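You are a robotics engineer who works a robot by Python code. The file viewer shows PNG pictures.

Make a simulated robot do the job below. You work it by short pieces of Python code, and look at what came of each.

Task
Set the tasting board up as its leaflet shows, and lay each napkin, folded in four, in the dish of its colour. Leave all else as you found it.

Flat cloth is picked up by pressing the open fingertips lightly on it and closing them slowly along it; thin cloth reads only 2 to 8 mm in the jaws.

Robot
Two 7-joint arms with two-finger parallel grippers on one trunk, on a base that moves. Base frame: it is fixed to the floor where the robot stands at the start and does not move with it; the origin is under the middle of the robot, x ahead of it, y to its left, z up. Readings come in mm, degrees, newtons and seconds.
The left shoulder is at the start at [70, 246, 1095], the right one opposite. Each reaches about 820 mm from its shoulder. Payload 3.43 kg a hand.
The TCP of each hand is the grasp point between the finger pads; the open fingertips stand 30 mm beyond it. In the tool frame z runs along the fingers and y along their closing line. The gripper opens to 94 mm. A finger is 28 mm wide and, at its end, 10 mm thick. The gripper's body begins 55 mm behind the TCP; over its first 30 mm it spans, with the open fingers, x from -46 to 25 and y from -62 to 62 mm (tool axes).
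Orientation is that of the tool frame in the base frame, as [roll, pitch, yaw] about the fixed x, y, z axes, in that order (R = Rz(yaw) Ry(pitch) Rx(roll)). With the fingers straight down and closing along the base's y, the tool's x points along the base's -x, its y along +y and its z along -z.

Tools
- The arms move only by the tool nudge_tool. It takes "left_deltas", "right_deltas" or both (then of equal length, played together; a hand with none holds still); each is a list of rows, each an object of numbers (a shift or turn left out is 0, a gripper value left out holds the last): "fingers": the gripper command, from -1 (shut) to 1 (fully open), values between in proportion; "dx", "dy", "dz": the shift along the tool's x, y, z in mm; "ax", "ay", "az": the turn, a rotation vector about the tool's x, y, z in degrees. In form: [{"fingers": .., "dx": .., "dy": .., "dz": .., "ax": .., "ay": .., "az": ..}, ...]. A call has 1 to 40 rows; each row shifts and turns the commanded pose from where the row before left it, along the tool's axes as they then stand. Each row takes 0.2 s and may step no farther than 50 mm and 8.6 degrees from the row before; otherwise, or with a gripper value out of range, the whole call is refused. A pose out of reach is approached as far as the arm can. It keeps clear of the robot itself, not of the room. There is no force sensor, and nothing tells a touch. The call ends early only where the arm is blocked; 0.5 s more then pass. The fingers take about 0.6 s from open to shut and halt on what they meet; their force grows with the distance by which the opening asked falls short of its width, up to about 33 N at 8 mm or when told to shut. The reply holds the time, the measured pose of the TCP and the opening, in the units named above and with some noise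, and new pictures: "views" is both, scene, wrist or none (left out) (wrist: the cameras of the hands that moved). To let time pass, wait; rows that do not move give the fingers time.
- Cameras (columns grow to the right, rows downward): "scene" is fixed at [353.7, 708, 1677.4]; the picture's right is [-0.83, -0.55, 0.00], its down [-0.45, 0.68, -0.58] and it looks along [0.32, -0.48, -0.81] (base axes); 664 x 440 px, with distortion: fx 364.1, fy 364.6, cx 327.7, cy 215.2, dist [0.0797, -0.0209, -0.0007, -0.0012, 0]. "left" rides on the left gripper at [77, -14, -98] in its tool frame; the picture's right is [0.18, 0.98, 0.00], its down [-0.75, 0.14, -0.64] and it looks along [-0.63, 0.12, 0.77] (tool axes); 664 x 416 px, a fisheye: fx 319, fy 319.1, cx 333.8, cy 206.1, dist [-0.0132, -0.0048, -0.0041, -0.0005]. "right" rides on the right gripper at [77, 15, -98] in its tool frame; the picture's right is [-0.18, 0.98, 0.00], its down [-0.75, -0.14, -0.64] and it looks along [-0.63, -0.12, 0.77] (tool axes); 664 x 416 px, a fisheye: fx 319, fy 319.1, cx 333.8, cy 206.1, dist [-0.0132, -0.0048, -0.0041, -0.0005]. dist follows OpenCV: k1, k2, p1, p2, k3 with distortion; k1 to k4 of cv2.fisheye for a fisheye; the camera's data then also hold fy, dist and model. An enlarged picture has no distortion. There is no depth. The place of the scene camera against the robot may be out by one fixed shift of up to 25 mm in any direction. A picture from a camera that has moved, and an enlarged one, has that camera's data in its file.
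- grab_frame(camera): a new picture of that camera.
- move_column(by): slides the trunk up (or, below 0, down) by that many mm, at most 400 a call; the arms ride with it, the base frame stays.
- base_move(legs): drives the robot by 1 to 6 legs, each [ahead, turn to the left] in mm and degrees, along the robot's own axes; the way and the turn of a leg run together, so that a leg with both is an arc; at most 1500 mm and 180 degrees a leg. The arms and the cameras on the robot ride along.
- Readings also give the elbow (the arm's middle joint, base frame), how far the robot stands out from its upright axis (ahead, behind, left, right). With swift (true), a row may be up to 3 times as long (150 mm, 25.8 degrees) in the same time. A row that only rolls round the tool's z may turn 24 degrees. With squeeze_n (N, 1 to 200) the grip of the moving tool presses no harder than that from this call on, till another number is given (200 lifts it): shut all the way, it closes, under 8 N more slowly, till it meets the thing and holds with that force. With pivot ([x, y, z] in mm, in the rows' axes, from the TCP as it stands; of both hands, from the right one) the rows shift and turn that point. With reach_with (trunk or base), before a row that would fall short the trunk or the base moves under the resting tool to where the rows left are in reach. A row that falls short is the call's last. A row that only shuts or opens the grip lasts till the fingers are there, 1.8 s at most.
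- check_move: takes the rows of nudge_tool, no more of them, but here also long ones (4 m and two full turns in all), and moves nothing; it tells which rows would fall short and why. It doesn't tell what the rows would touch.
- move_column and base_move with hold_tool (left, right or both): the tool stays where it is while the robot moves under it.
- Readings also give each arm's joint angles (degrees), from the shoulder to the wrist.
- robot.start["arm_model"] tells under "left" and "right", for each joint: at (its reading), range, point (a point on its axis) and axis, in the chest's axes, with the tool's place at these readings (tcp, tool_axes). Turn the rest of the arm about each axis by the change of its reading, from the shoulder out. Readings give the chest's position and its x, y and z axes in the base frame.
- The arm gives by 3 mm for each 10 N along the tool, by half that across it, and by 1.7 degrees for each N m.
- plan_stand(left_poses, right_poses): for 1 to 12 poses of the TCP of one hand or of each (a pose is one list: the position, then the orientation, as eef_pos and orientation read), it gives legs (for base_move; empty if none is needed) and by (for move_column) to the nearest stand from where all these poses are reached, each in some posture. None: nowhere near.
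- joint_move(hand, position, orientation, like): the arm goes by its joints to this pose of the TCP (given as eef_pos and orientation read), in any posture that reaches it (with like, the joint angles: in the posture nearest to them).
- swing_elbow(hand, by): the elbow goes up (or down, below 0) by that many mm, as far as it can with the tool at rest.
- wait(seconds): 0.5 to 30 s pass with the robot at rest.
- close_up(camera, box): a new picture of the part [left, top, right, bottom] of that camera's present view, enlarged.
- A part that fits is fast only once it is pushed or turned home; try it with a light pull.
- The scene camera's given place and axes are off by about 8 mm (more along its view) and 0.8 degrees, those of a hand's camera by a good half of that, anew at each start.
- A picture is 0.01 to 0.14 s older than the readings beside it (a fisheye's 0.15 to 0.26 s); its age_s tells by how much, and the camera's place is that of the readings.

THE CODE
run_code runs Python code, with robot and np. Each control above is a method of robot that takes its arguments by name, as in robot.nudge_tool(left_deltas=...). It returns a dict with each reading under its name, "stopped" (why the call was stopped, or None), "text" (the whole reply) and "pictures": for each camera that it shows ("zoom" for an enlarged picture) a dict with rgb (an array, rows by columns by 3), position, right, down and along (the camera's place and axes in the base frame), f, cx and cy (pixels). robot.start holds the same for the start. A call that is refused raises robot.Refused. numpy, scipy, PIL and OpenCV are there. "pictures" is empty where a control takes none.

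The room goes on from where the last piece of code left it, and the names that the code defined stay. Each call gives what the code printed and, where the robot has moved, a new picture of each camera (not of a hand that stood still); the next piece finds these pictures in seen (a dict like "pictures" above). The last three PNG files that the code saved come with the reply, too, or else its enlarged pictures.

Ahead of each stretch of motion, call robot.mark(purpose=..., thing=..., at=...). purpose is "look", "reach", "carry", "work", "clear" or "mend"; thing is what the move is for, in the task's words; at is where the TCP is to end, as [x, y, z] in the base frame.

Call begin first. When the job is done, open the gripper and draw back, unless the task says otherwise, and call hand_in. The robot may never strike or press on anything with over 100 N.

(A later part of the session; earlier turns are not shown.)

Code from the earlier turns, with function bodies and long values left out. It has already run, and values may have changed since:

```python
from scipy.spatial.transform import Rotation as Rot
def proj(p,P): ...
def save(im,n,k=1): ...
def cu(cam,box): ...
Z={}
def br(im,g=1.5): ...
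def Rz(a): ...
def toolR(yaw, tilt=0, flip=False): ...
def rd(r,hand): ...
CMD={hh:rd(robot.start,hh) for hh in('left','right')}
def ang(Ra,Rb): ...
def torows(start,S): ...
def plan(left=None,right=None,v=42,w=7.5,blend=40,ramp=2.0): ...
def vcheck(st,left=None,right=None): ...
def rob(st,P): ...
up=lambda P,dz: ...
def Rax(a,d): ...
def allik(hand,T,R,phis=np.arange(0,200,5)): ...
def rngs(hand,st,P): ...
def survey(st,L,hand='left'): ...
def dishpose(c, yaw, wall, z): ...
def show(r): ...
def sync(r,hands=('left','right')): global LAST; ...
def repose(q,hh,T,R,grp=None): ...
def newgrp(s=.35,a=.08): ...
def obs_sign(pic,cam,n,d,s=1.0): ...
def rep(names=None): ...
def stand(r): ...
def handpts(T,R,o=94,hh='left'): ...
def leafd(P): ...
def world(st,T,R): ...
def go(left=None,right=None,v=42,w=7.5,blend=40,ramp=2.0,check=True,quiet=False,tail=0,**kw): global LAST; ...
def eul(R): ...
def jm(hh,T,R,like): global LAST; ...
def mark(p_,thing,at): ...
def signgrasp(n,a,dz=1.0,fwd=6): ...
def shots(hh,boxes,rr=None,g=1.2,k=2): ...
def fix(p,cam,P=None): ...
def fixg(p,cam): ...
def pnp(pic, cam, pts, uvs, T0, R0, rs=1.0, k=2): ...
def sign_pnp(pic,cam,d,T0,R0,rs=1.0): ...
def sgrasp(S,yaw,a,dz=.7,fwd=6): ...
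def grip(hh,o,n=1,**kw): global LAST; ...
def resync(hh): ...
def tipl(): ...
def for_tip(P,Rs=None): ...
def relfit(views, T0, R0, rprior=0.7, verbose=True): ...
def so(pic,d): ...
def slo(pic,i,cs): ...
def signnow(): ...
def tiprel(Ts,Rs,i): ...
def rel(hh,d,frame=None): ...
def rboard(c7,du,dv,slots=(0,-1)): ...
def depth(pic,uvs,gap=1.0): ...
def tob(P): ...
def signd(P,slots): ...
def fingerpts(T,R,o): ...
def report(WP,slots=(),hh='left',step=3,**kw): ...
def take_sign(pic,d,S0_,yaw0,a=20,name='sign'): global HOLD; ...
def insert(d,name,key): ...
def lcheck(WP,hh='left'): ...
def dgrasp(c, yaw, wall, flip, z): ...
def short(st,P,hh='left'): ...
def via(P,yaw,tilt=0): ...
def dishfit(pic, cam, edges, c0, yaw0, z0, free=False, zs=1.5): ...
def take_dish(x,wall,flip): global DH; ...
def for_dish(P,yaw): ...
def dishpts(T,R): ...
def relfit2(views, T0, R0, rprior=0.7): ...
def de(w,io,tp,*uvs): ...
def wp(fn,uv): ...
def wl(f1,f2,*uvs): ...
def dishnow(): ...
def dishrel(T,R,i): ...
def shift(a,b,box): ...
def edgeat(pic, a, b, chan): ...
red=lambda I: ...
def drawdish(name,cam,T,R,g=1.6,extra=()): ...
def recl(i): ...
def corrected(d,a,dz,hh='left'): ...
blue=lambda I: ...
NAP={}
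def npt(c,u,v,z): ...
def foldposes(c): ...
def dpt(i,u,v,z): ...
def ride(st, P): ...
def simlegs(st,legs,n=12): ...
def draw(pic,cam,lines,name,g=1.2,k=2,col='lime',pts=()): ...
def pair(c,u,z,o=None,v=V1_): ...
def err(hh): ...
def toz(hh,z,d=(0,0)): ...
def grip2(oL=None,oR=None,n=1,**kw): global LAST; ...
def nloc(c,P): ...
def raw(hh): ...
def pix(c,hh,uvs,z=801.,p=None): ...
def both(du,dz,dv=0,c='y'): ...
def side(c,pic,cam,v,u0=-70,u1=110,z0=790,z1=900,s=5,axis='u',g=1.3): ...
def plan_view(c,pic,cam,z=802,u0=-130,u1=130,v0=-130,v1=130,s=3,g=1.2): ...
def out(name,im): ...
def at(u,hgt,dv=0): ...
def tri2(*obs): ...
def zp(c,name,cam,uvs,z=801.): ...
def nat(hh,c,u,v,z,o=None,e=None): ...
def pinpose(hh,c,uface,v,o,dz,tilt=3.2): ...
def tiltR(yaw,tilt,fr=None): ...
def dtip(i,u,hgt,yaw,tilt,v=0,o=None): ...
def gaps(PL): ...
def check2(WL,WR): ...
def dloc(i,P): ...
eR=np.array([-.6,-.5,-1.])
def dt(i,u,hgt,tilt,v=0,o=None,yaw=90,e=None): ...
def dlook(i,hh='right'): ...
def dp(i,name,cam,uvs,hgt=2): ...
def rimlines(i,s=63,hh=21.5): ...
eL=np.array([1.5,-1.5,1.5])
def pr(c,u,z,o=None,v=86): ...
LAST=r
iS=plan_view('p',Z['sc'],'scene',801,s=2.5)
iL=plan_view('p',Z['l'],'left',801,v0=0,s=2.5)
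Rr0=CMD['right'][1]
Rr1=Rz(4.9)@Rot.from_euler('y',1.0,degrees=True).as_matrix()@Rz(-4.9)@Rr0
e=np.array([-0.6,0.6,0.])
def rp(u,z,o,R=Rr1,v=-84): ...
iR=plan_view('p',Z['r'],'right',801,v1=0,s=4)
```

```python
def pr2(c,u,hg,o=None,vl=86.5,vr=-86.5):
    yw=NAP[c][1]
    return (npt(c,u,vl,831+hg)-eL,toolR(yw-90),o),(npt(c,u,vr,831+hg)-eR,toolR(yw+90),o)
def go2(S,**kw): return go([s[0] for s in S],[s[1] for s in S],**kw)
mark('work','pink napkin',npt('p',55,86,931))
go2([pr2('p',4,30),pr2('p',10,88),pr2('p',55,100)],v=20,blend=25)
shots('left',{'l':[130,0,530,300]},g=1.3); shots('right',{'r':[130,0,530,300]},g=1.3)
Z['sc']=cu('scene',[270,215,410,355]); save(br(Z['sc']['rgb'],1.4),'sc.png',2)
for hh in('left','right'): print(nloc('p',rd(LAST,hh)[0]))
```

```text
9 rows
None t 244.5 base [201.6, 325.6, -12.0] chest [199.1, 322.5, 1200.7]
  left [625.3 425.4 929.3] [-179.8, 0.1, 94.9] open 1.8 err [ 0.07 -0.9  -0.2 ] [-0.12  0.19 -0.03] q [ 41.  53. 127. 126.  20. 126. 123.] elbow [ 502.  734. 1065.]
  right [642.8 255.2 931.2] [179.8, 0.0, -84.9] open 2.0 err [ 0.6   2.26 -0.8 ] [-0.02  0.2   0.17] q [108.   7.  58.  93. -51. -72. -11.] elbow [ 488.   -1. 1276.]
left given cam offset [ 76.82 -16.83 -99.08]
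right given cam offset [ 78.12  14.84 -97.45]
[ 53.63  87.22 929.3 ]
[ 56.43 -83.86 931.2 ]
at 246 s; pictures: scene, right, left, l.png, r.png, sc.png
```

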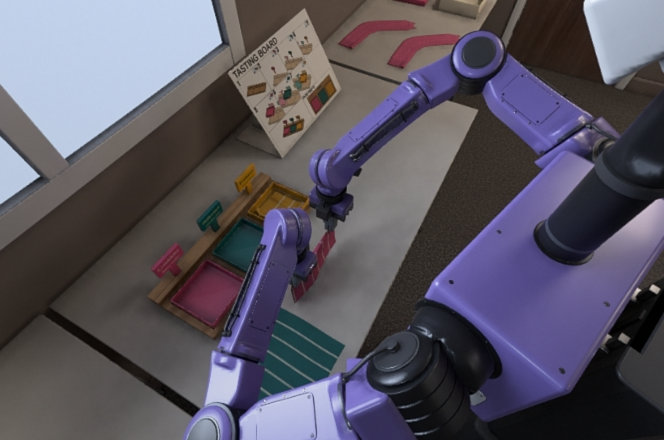

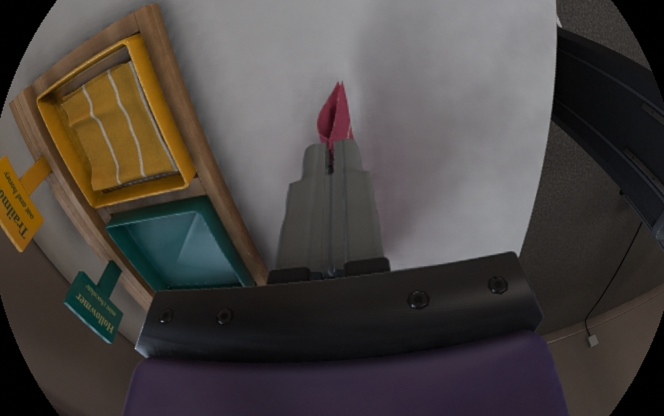

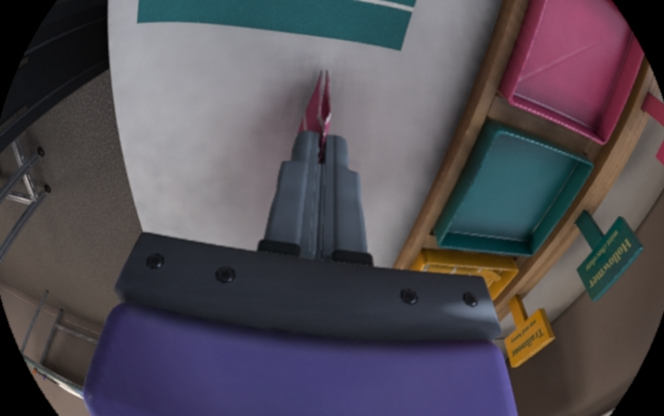

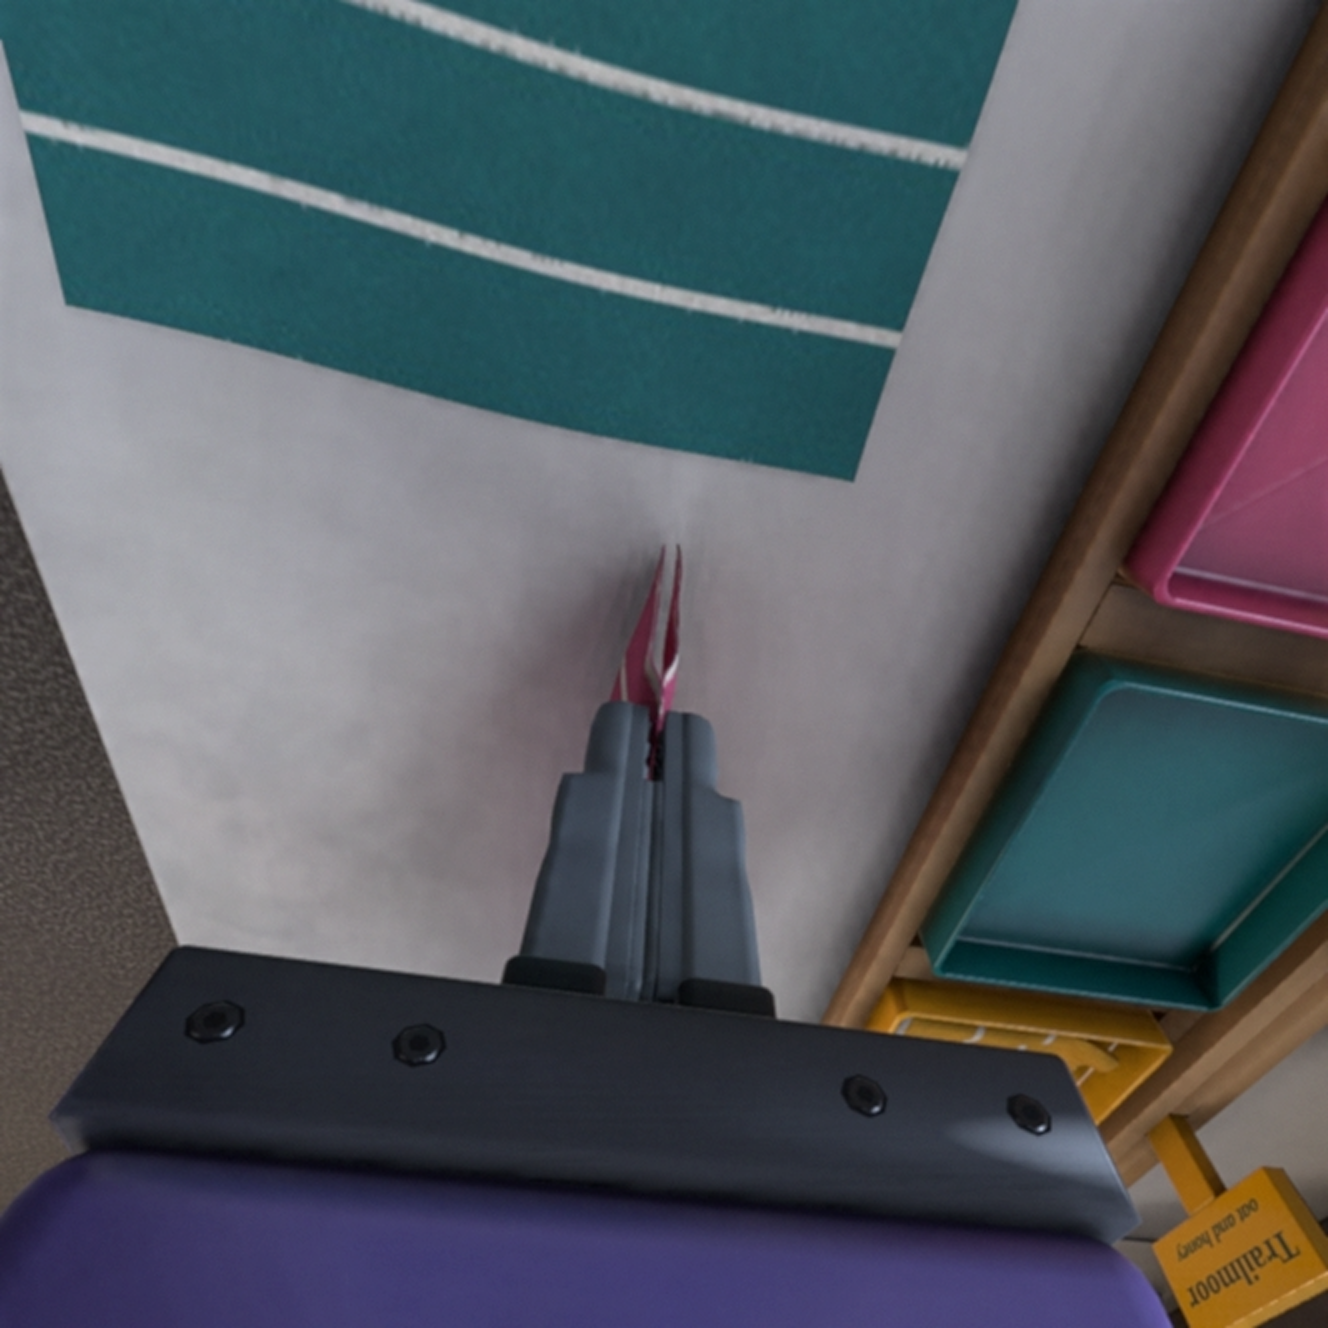

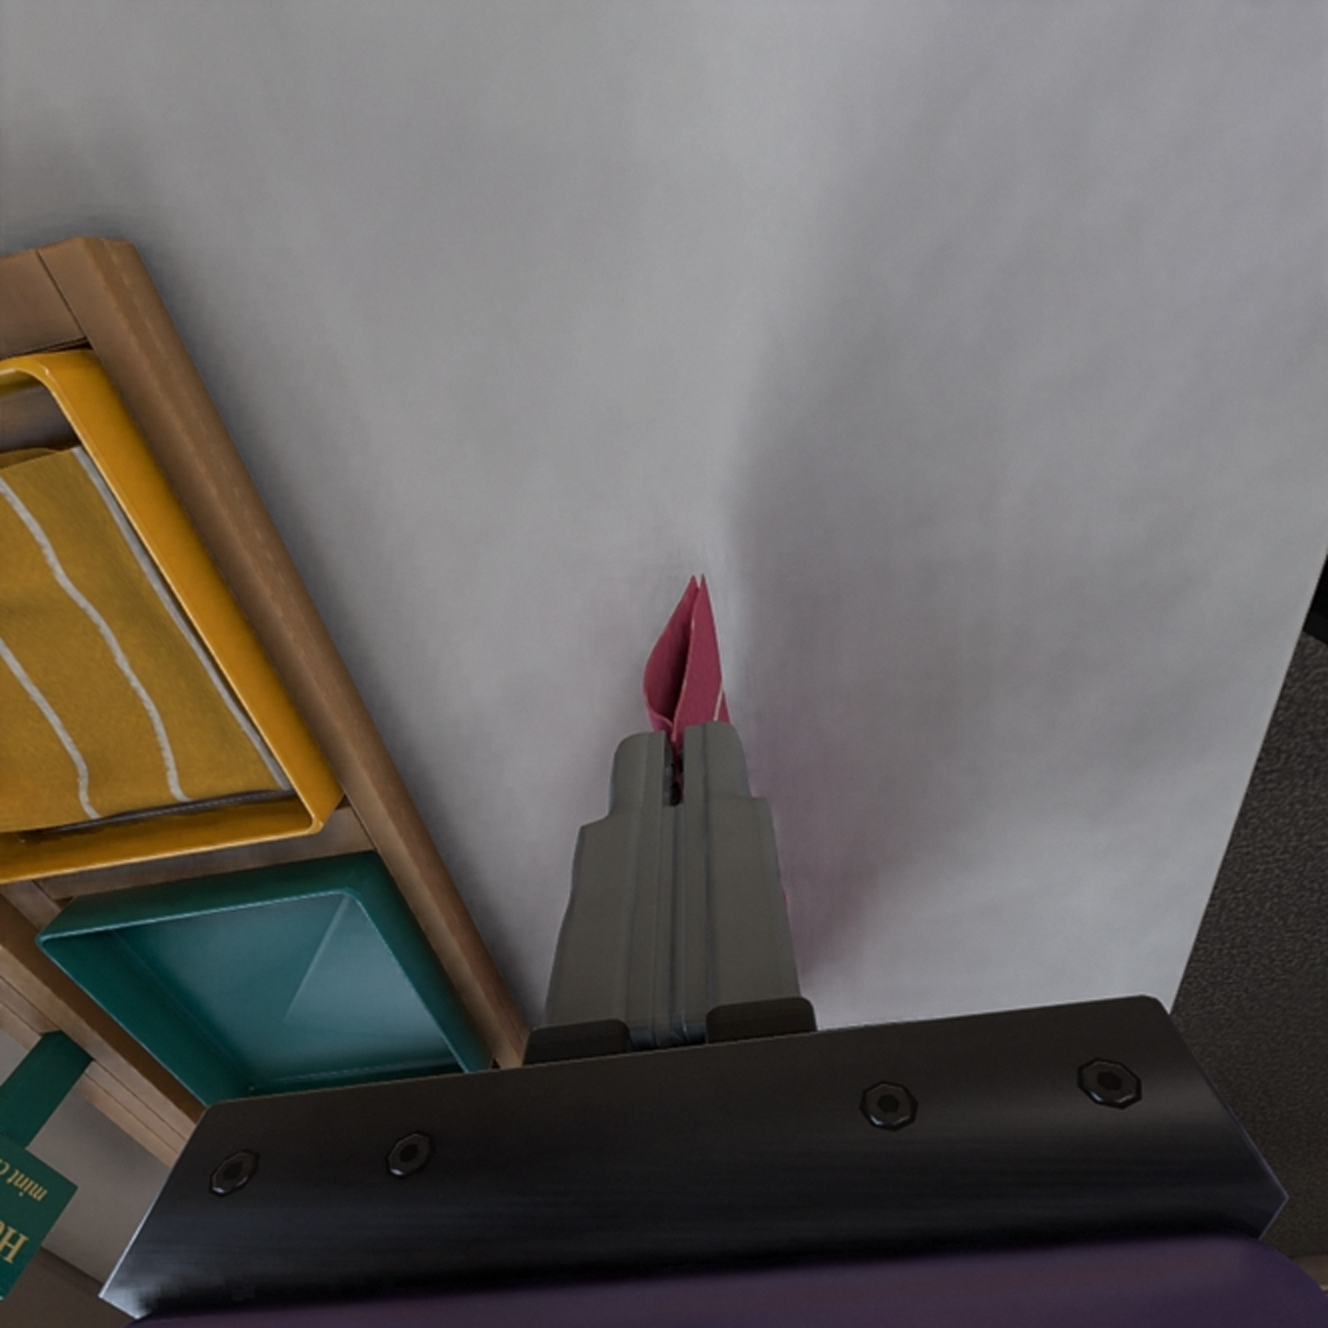

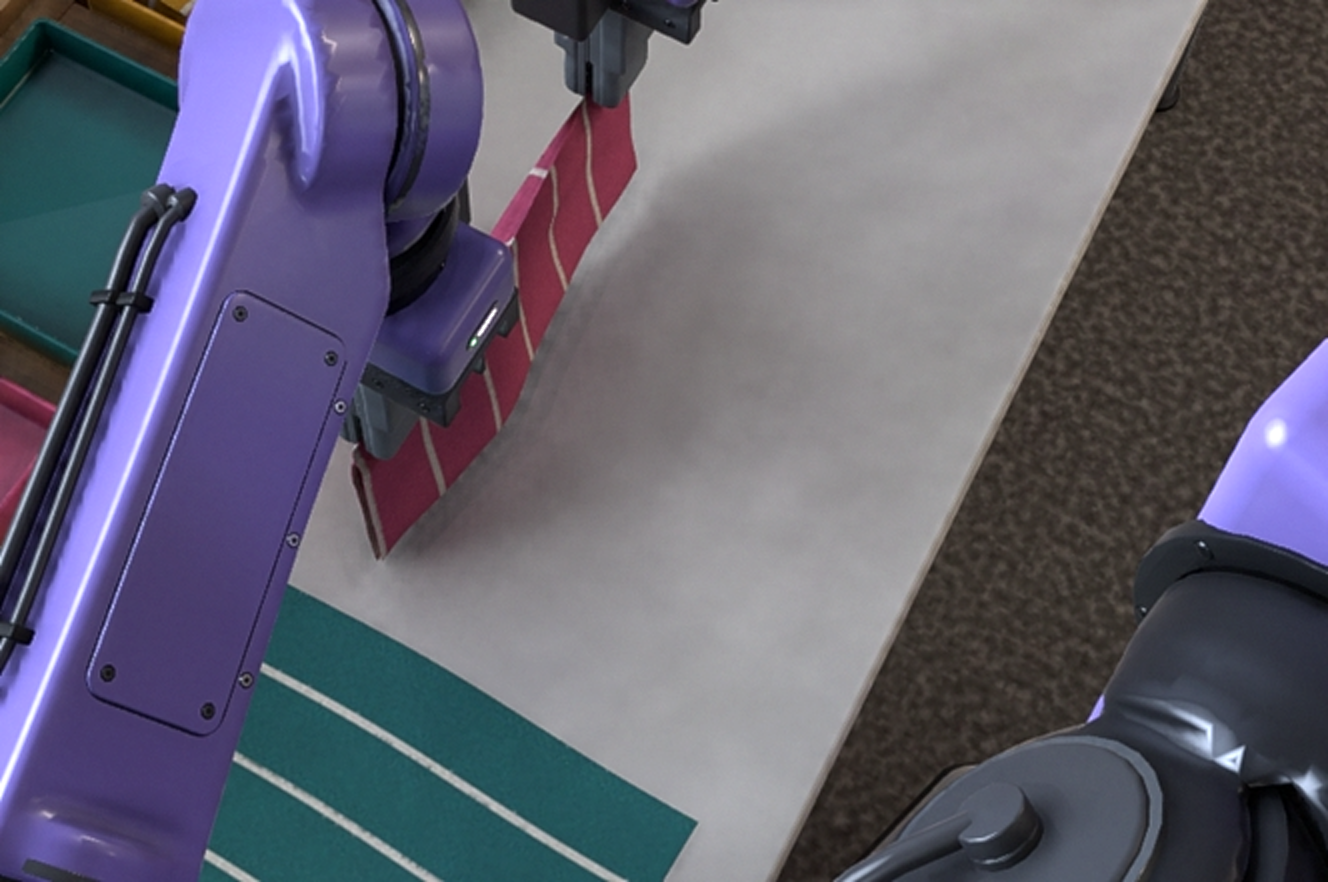

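```python
mark('work','pink napkin',npt('p',-58,86,835))
kw=dict(vr=-88)
go2([pr2('p',45,83,**kw),pr2('p',10,57,**kw),pr2('p',-44,12,**kw),pr2('p',-58,4,**kw)],v=15,blend=15)
def look2(c,z=802):
    shots('left',{'l':[130,0,560,300]},g=1.3); shots('right',{'r':[100,0,530,300]},g=1.3)
    u=proj(fix(seen['scene'],'scene'),npt(c,0,0,800)[None])[0]
    Z['sc']=cu('scene',[int(u[0]-70),int(u[1]-65),int(u[0]+70),int(u[1]+65)])
    iS=plan_view(c,Z['sc'],'scene',z,s=2.5)
    iL=plan_view(c,Z['l'],'left',z,v0=0,s=2.5); iR=plan_view(c,Z['r'],'right',z,v1=0,s=2.5)
    out('pv',np.hstack([iL,iR,iS]))
    for hh in('left','right'): print(nloc(c,rd(LAST,hh)[0]))
look2('p')
```

```text
12 rows
None t 248.5 base [201.6, 325.6, -12.0] chest [197.5, 321.8, 1202.0]
  left [514.  416.6 833.5] [-179.8, 0.1, 94.9] open 1.8 err [1.35 0.01 0.  ] [-0.12  0.19 -0.03] q [ 21.  54. 120. 135.   5. 114. 139.] elbow [ 441.  749. 1029.]
  right [529.3 242.1 834.7] [179.8, 0.0, -84.9] open 2.0 err [-0.45  0.37 -1.3 ] [-0.02  0.2   0.17] q [104.   6.  47. 112. -76. -55.   8.] elbow [ 494.    1. 1256.]
left given cam offset [ 77.06 -15.   -99.28]
right given cam offset [ 75.45  13.3  -96.95]
[-58.01  88.02 833.5 ]
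[-57.77 -87.15 834.7 ]
at 248 s; pictures: scene, right, left, l.png, r.png, pv.png
```

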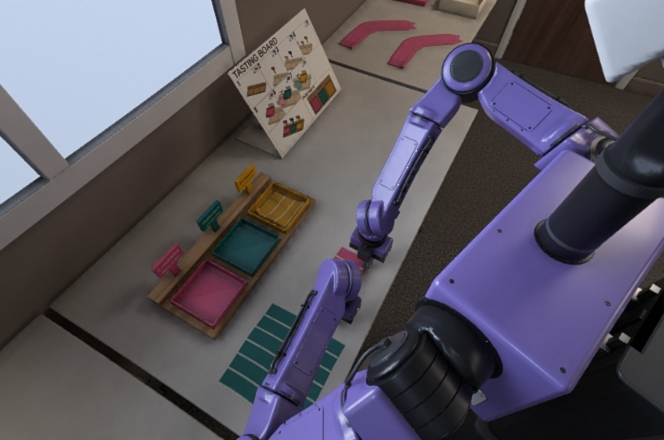

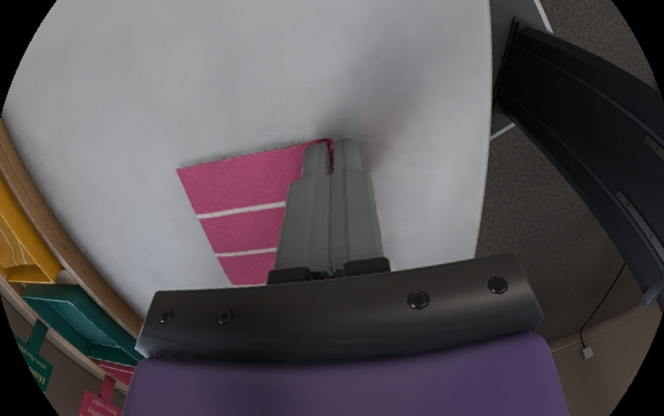

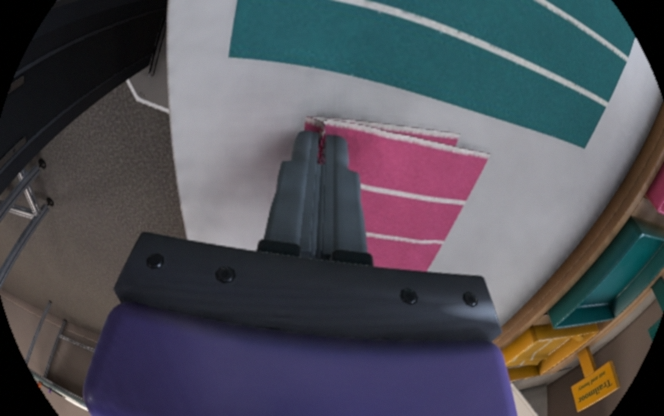

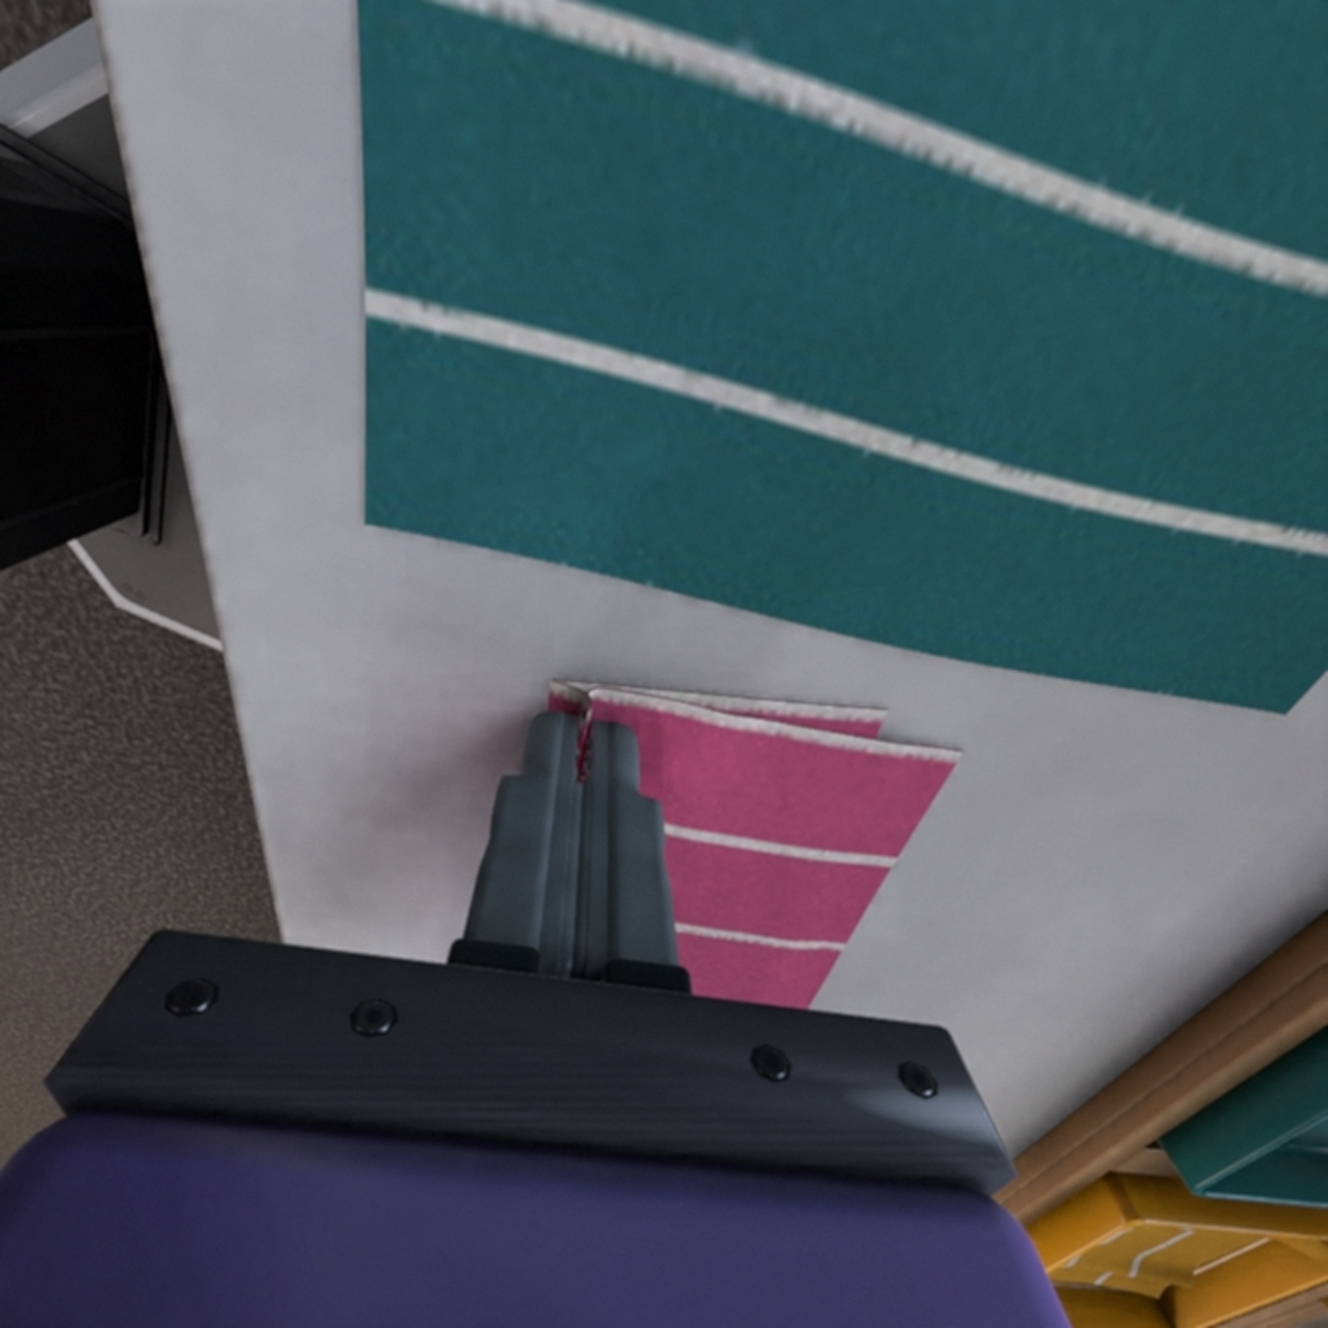

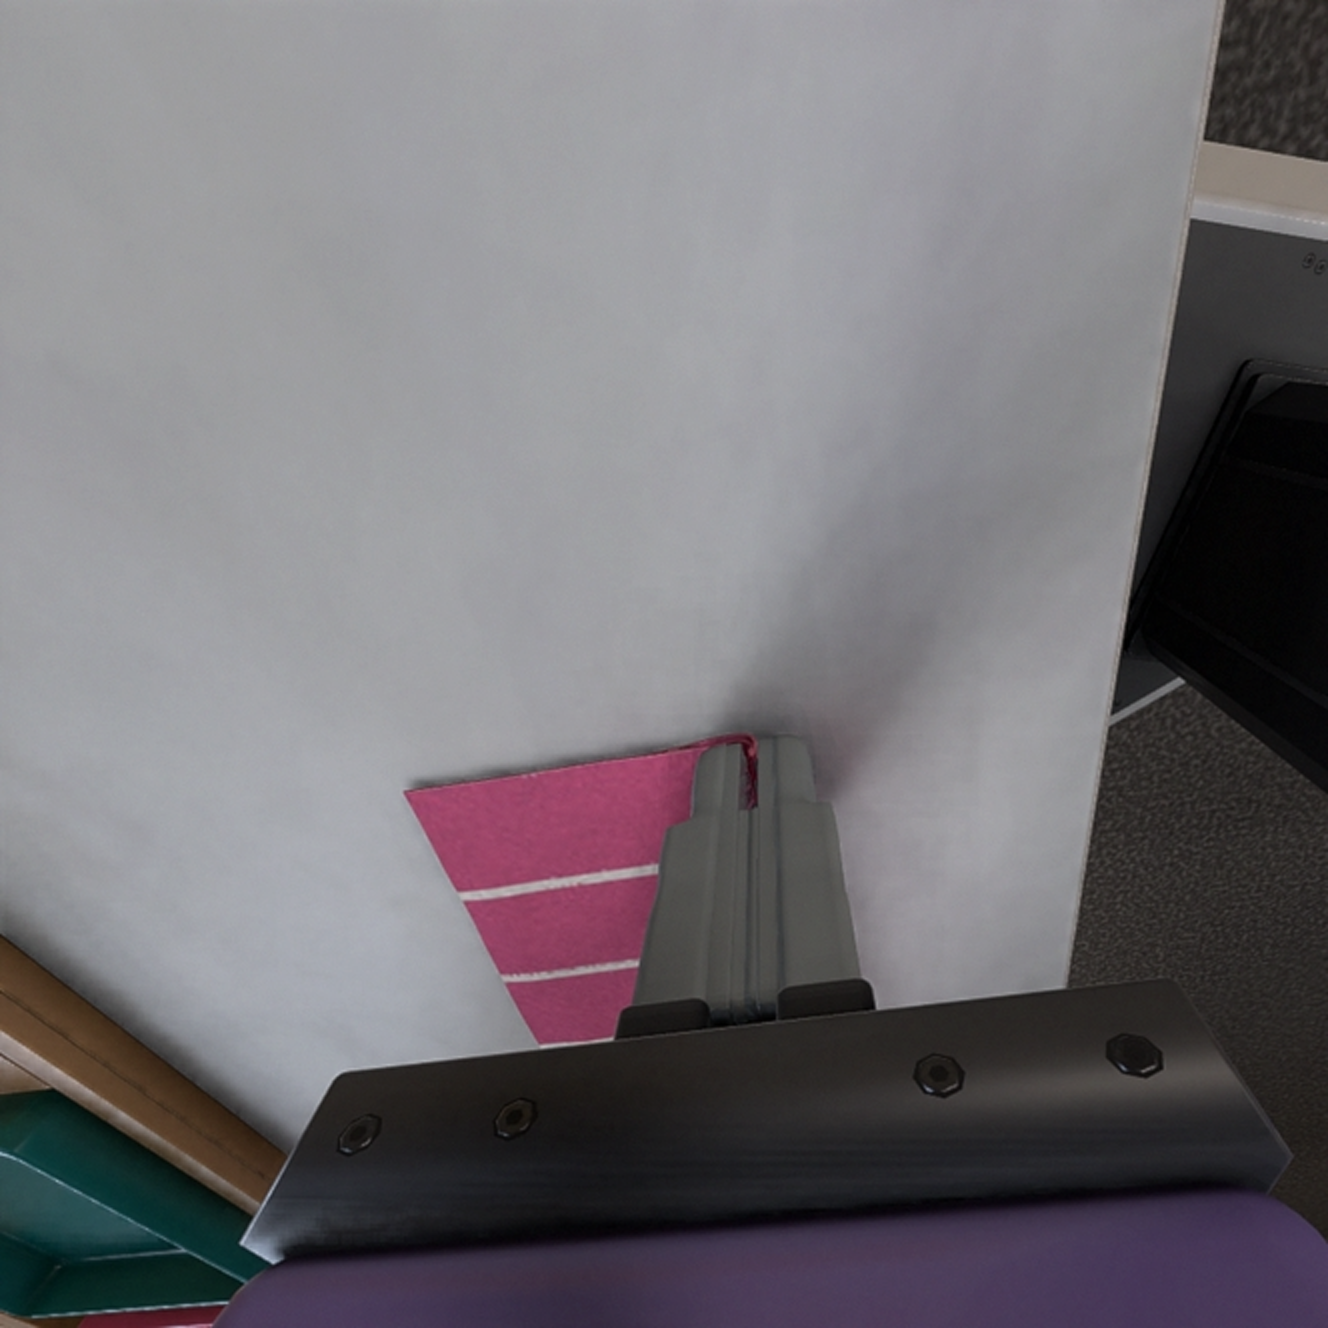

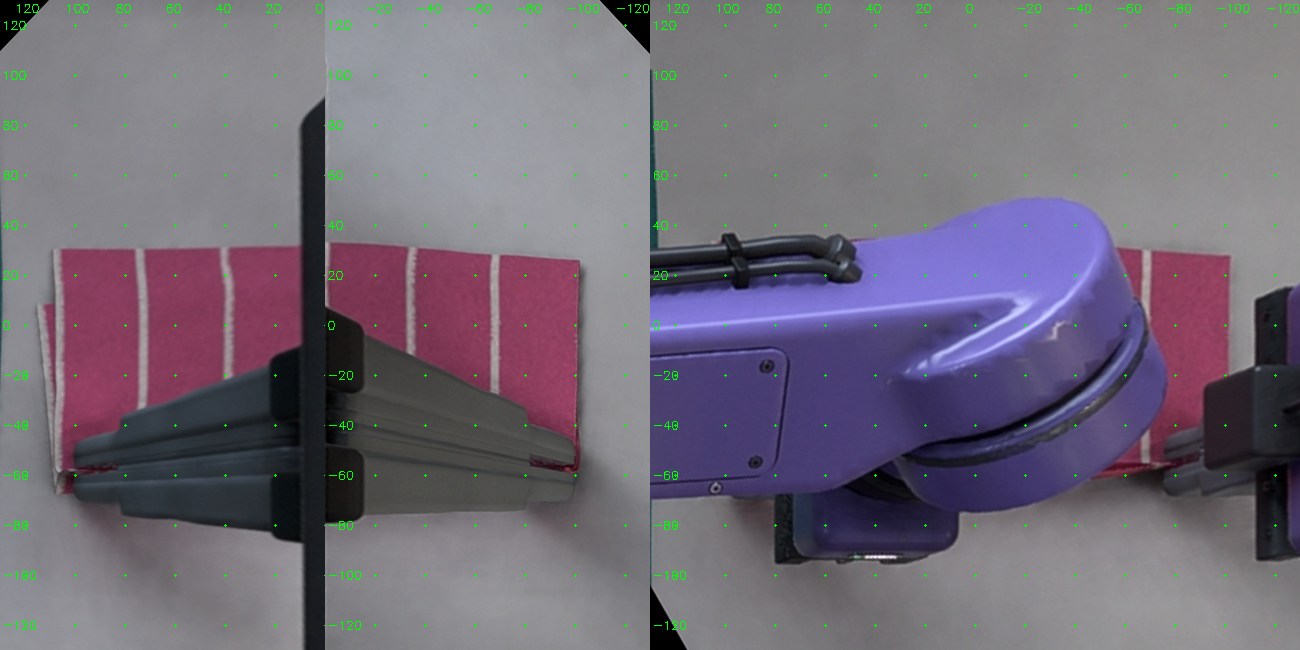

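```python
mark('mend','pink napkin',npt('p',-77,86,837))
go(left=[pr2('p',-60,16)[0],pr2('p',-73,16,vl=86)[0],pr2('p',-77,8,vl=85.5)[0]],v=9,blend=6)
look2('p')
```

```text
6 rows
None t 250.0 base [201.6, 325.6, -12.0] chest [197.4, 321.8, 1202.0]
  left [494.9 414.  838.4] [-179.8, 0.1, 94.9] open 1.8 err [1.1  0.04 0.9 ] [-0.12  0.19 -0.03] q [ 20.  54. 118. 138.   3. 115. 141.] elbow [ 443.  746. 1026.]
  right [529.2 242.4 834.9] [179.8, 0.0, -84.9] open 2.0 err [-0.55  0.67 -1.1 ] [-0.02  0.2   0.17] q [104.   6.  47. 112. -76. -55.   8.] elbow [ 494.    1. 1256.]
left given cam offset [ 75.89 -16.61 -99.38]
right given cam offset [ 75.55  13.31 -96.95]
[-77.27  87.07 838.4 ]
[-57.85 -86.84 834.9 ]
at 250 s; pictures: scene, left, l.png, r.png, pv.png
```

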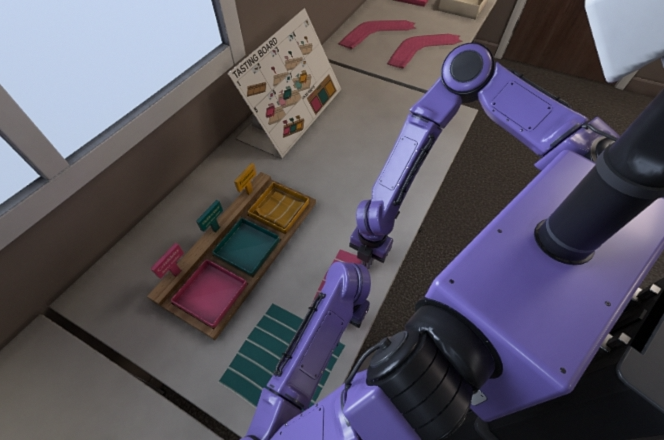

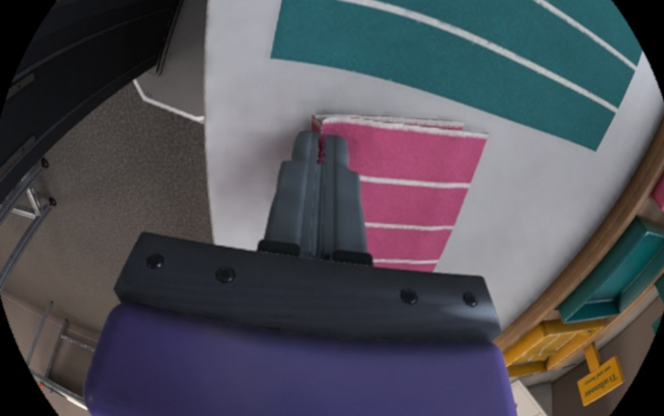

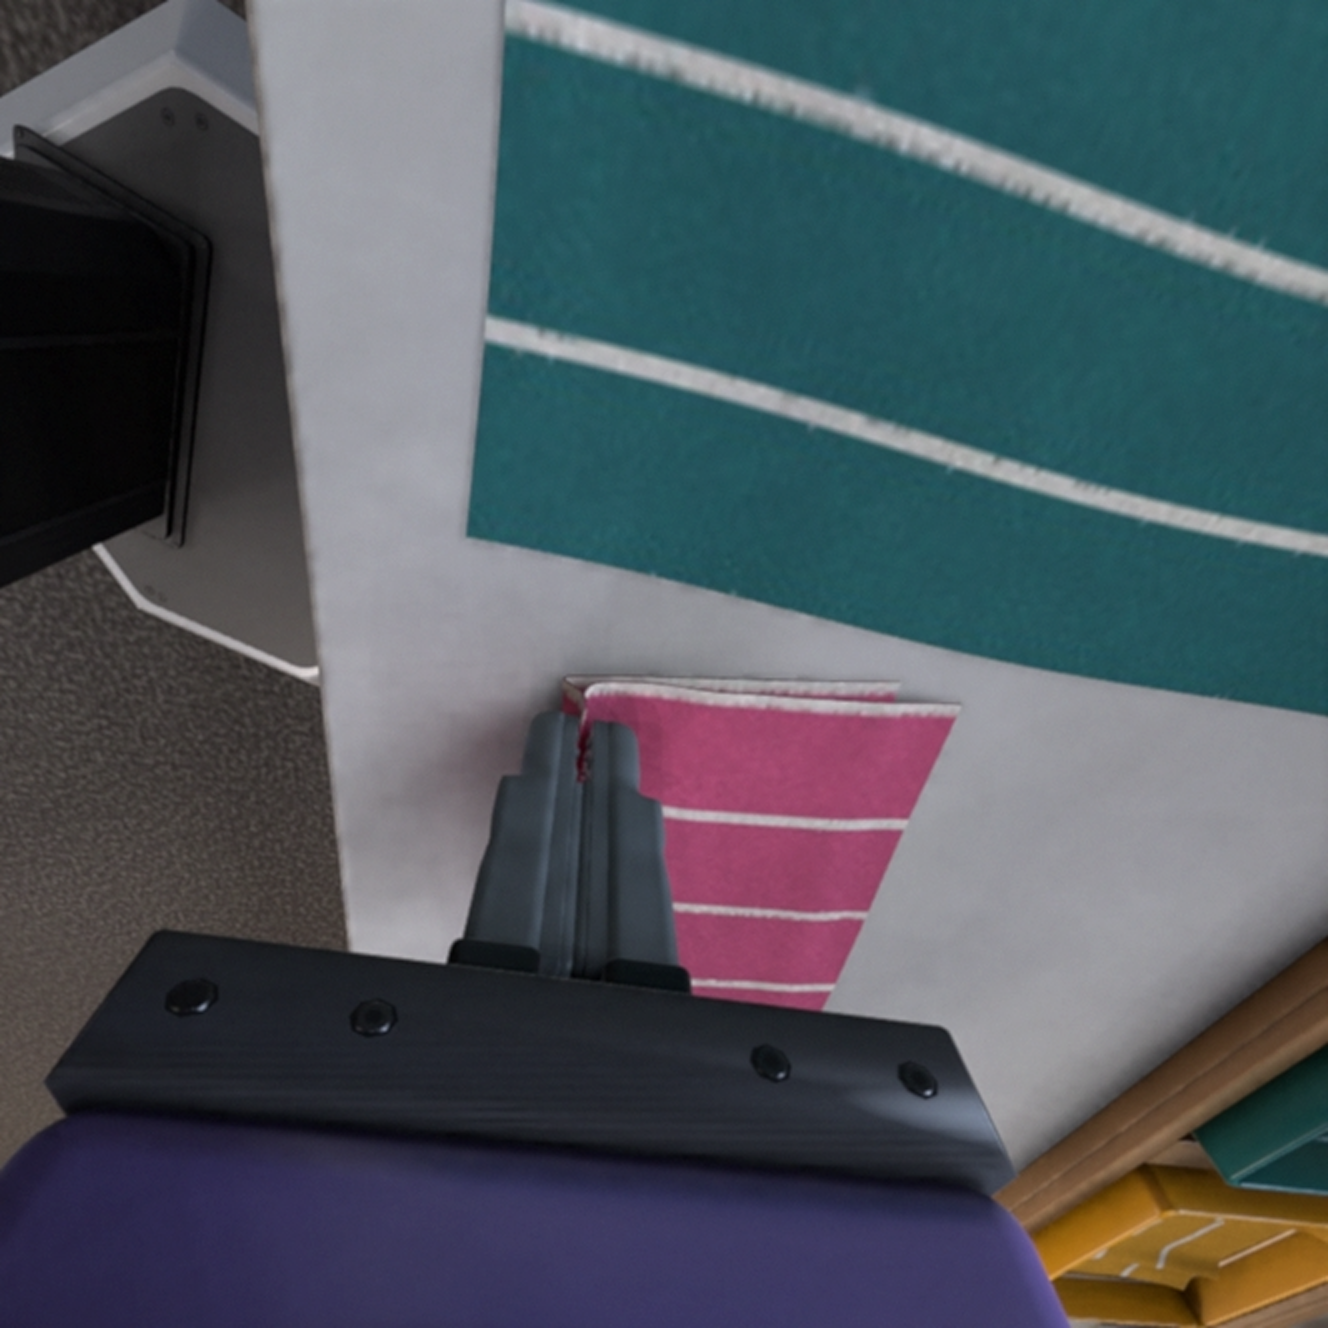

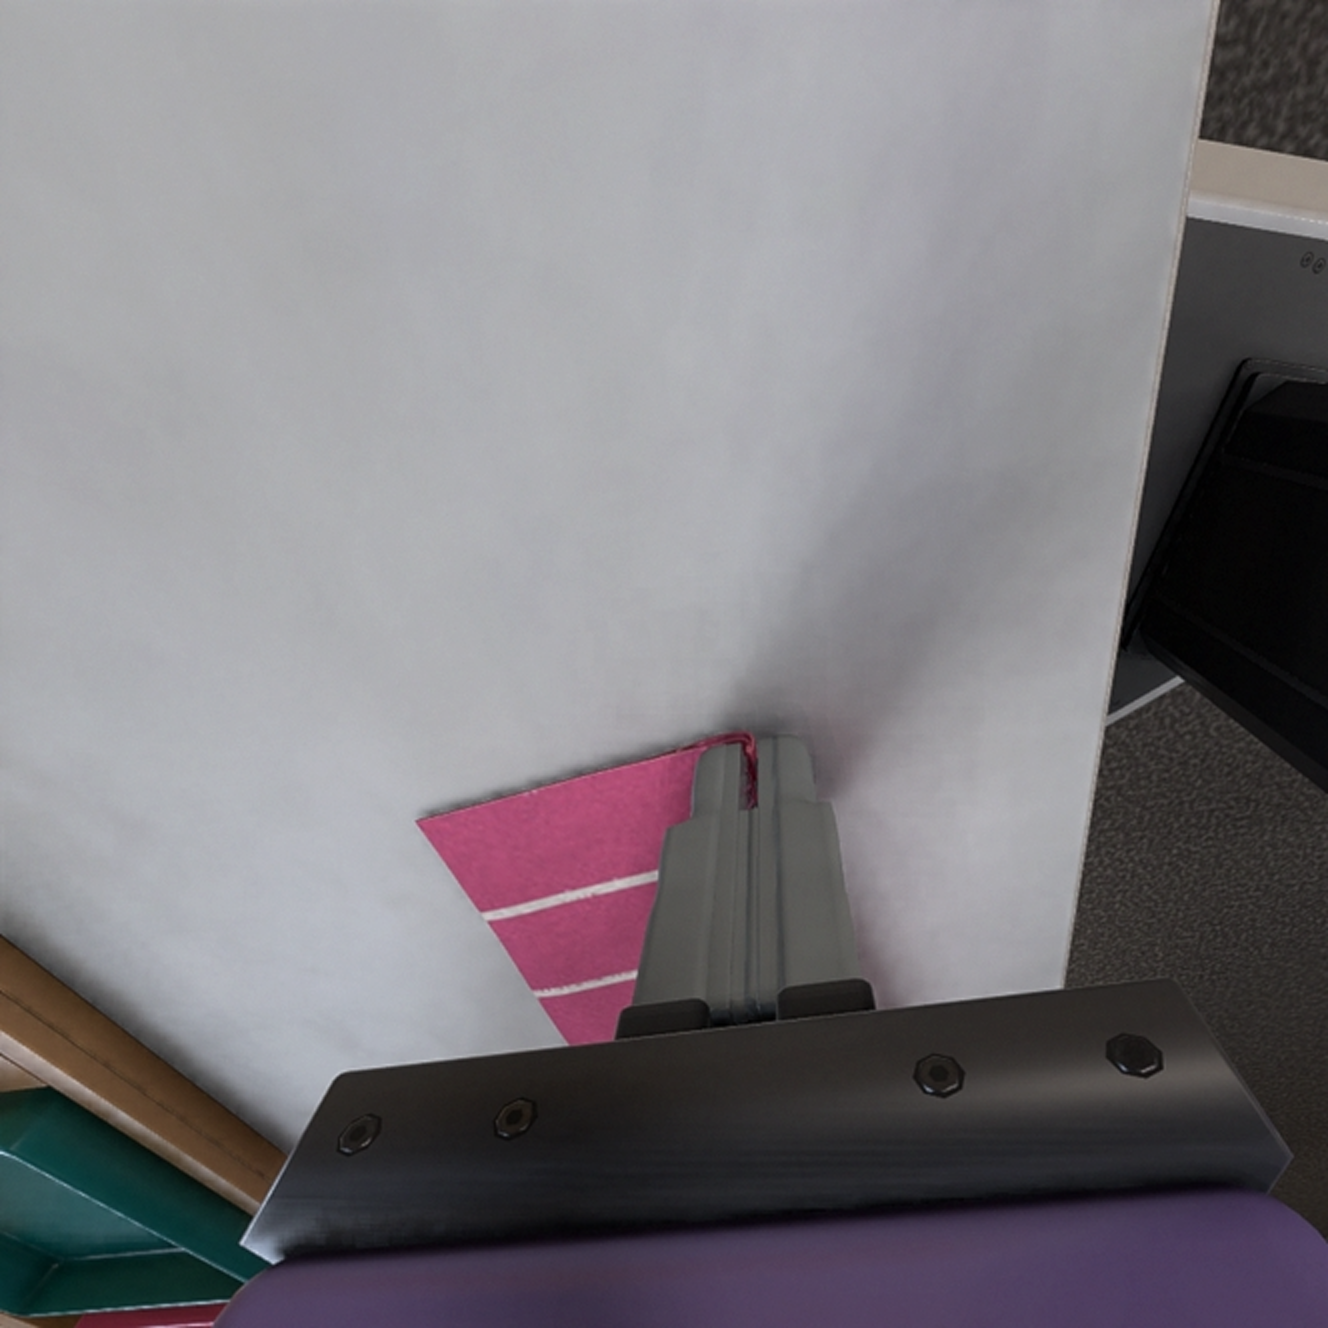

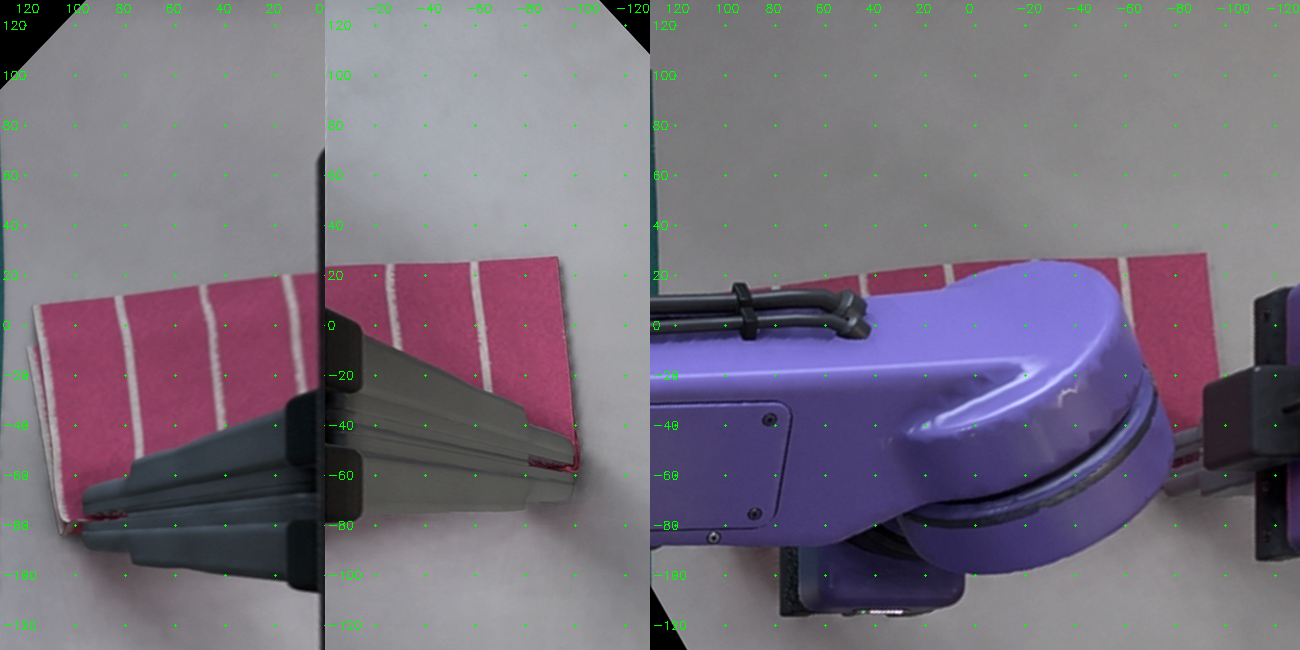

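```python
def tp(hh,c,u,v,hg,tilt,o=None,dyaw=0):
    yw=NAP[c][1]+dyaw; R=tiltR(-90 if hh=='left' else 90,tilt,yw)
    return (npt(c,u,v,801+hg)-R[:,2]*30-(eL if hh=='left' else eR),R,o)
WL=[tp('left','p',-88,85,11,40,dyaw=5)]; WR=[tp('right','p',-68,-88.5,10,40,dyaw=5)]
WL2=WL+[(WL[0][0]-WL[0][1][:,2]*35,WL[0][1],14)]; WR2=WR+[(WR[0][0]-WR[0][1][:,2]*35,WR[0][1],14)]
PL=plan(WL2,WR2,v=12,w=5); print(len(PL['left']),gaps(PL))
print(robot.check_move(**{hh+'_deltas':torows(CMD[hh],S) for hh,S in PL.items()})['text'])
for hh in PL:
    T,R,o=PL[hh][-5]; print(hh,T,handpts(T,R,o,hh)[:,2].min(),fingerpts(T,R,o)[:,2].min())
```

```text
12 84
left hand would fall short: row 8, 9, 10, 11, 12 (row 8: the arm would meet the robot's body; short by 5.0 mm and 5.0 degrees; the last pose is in reach with the trunk moved by 50.0 mm; with reach_with the robot looks for a place from which the rows are in reach)
left [466.34 409.55 835.84] 805.1612452058251 804.0222255183145
right [503.12 237.4  836.95] 806.2771959649905 805.1375653902311
at 250 s; pictures: scene
```

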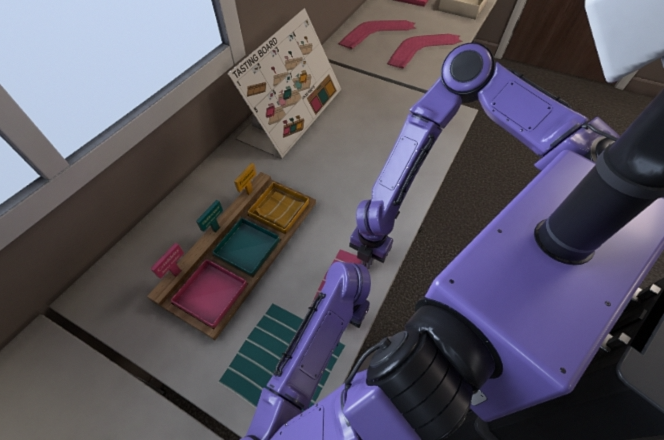

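```python
for tl in (36,33,30):
    WL=[tp('left','p',-87,85,10.5,tl,dyaw=5),tp('left','p',-96,84,32,tl-14,14,dyaw=5)]; WR=[tp('right','p',-66,-88.5,9.5,tl,dyaw=5),tp('right','p',-76,-89.5,32,tl-14,14,dyaw=5)]
    PL=plan(WL,WR,v=12,w=5,blend=0); print(tl,len(PL['left']),robot.check_move(**{hh+'_deltas':torows(CMD[hh],S) for hh,S in PL.items()})['text'][:200])
```

```text
36 12 left hand would fall short: row 8, 10, 11 (row 8: the arm would meet the robot's body; short by 3.0 mm and 5.0 degrees; the last pose is in reach with the trunk moved by 50.0 mm; with reach_with the r
33 12 left hand would fall short: row 8, 9, 10, 11 (row 8: the arm would meet the robot's body; short by 3.0 mm and 4.0 degrees; the last pose is in reach with the trunk moved by 50.0 mm; with reach_with th
30 11 left hand would fall short: row 9, 10 (row 9: joint 4 at its end (1 is at the shoulder); short by 10.0 mm and 5.0 degrees; the last pose is in reach with the trunk moved by 50.0 mm; with reach_with th
at 250 s; pictures: scene
```

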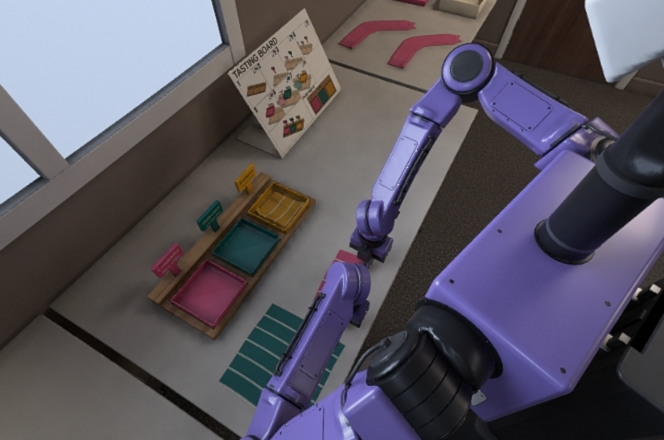

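```python
mark('work','pink napkin',tp('left','p',-88,85,11,40,dyaw=5)[0])
r=robot.move_column(by=60,hold_tool='both'); LAST=r; show(r)
sync(r)
for hh in('left','right'): print(nloc('p',rd(LAST,hh)[0]))
WL=[tp('left','p',-88,85,11,40,dyaw=5)]; WR=[tp('right','p',-68,-88.5,10,40,dyaw=5)]
WL2=WL+[(WL[0][0]-WL[0][1][:,2]*35,WL[0][1],14)]; WR2=WR+[(WR[0][0]-WR[0][1][:,2]*35,WR[0][1],14)]
PL=plan(WL2,WR2,v=12,w=5); print(len(PL['left']),gaps(PL))
print(robot.check_move(**{hh+'_deltas':torows(CMD[hh],S) for hh,S in PL.items()})['text'])
```

```text
None t 251.4 base [201.6, 325.6, -12.0] chest [198.9, 321.9, 1260.3]
  left [494.9 414.2 838.3] [-179.8, 0.1, 94.9] open 1.8 err [1.1  0.24 0.8 ] [-0.12  0.19 -0.03] q [ 14.  51. 117. 130.   0. 106. 142.] elbow [ 421.  740. 1068.]
  right [529.  242.2 834.2] [179.8, 0.0, -84.9] open 2.0 err [-0.75  0.47 -1.8 ] [-0.02  0.2   0.17] q [ 96.   2.  44. 104. -83. -51.   9.] elbow [ 503.   14. 1269.]
[-77.25  87.27 838.3 ]
[-58.06 -87.02 834.2 ]
12 84
every row is in reach
at 251 s; pictures: scene
```

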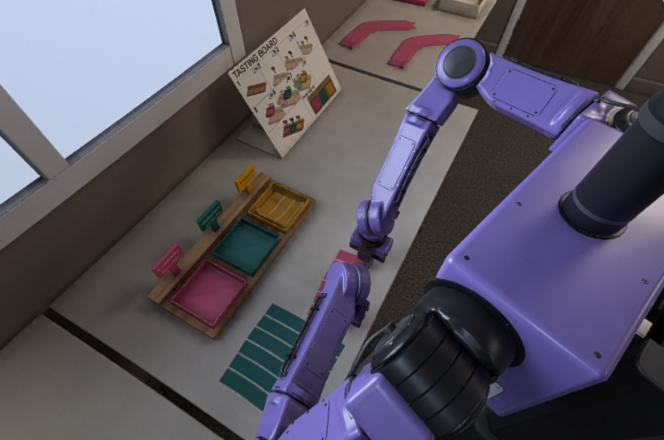

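```python
WL=[tp('left','p',-82,85.5,10,20,dyaw=2.5),tp('left','p',-88,85,11,40,dyaw=5)]; WR=[tp('right','p',-62,-88,8,20,dyaw=2.5),tp('right','p',-68,-88.5,10,40,dyaw=5)]
go(WL,WR,v=12,w=6.5,blend=4)
look2('p')
```

```text
8 rows
None t 253.5 base [201.6, 325.5, -12.0] chest [198.9, 321.9, 1259.9]
  left [463.8 409.1 832.3] [139.9, 0.0, 99.7] open 1.8 err [-0.09 -0.09 -1.18] [ 0.02 -0.1  -0.23] q [  9.  44.  92. 129. -69. 122. 156.] elbow [ 390.  720. 1032.]
  right [500.7 236.5 835.4] [-140.0, 0.2, -80.1] open 2.0 err [-0.13 -0.55  0.42] [ 0.2   0.03 -0.03] q [  86.    3.   35.  122. -144.  -86.   70.] elbow [ 501.   10. 1218.]
left given cam offset [ 77.66 -14.54 -99.31]
right given cam offset [ 76.51  15.05 -97.96]
[-108.67   84.86  832.3 ]
[-86.75 -90.27 835.4 ]
at 253 s; pictures: scene, right, left, l.png, r.png, pv.png
```

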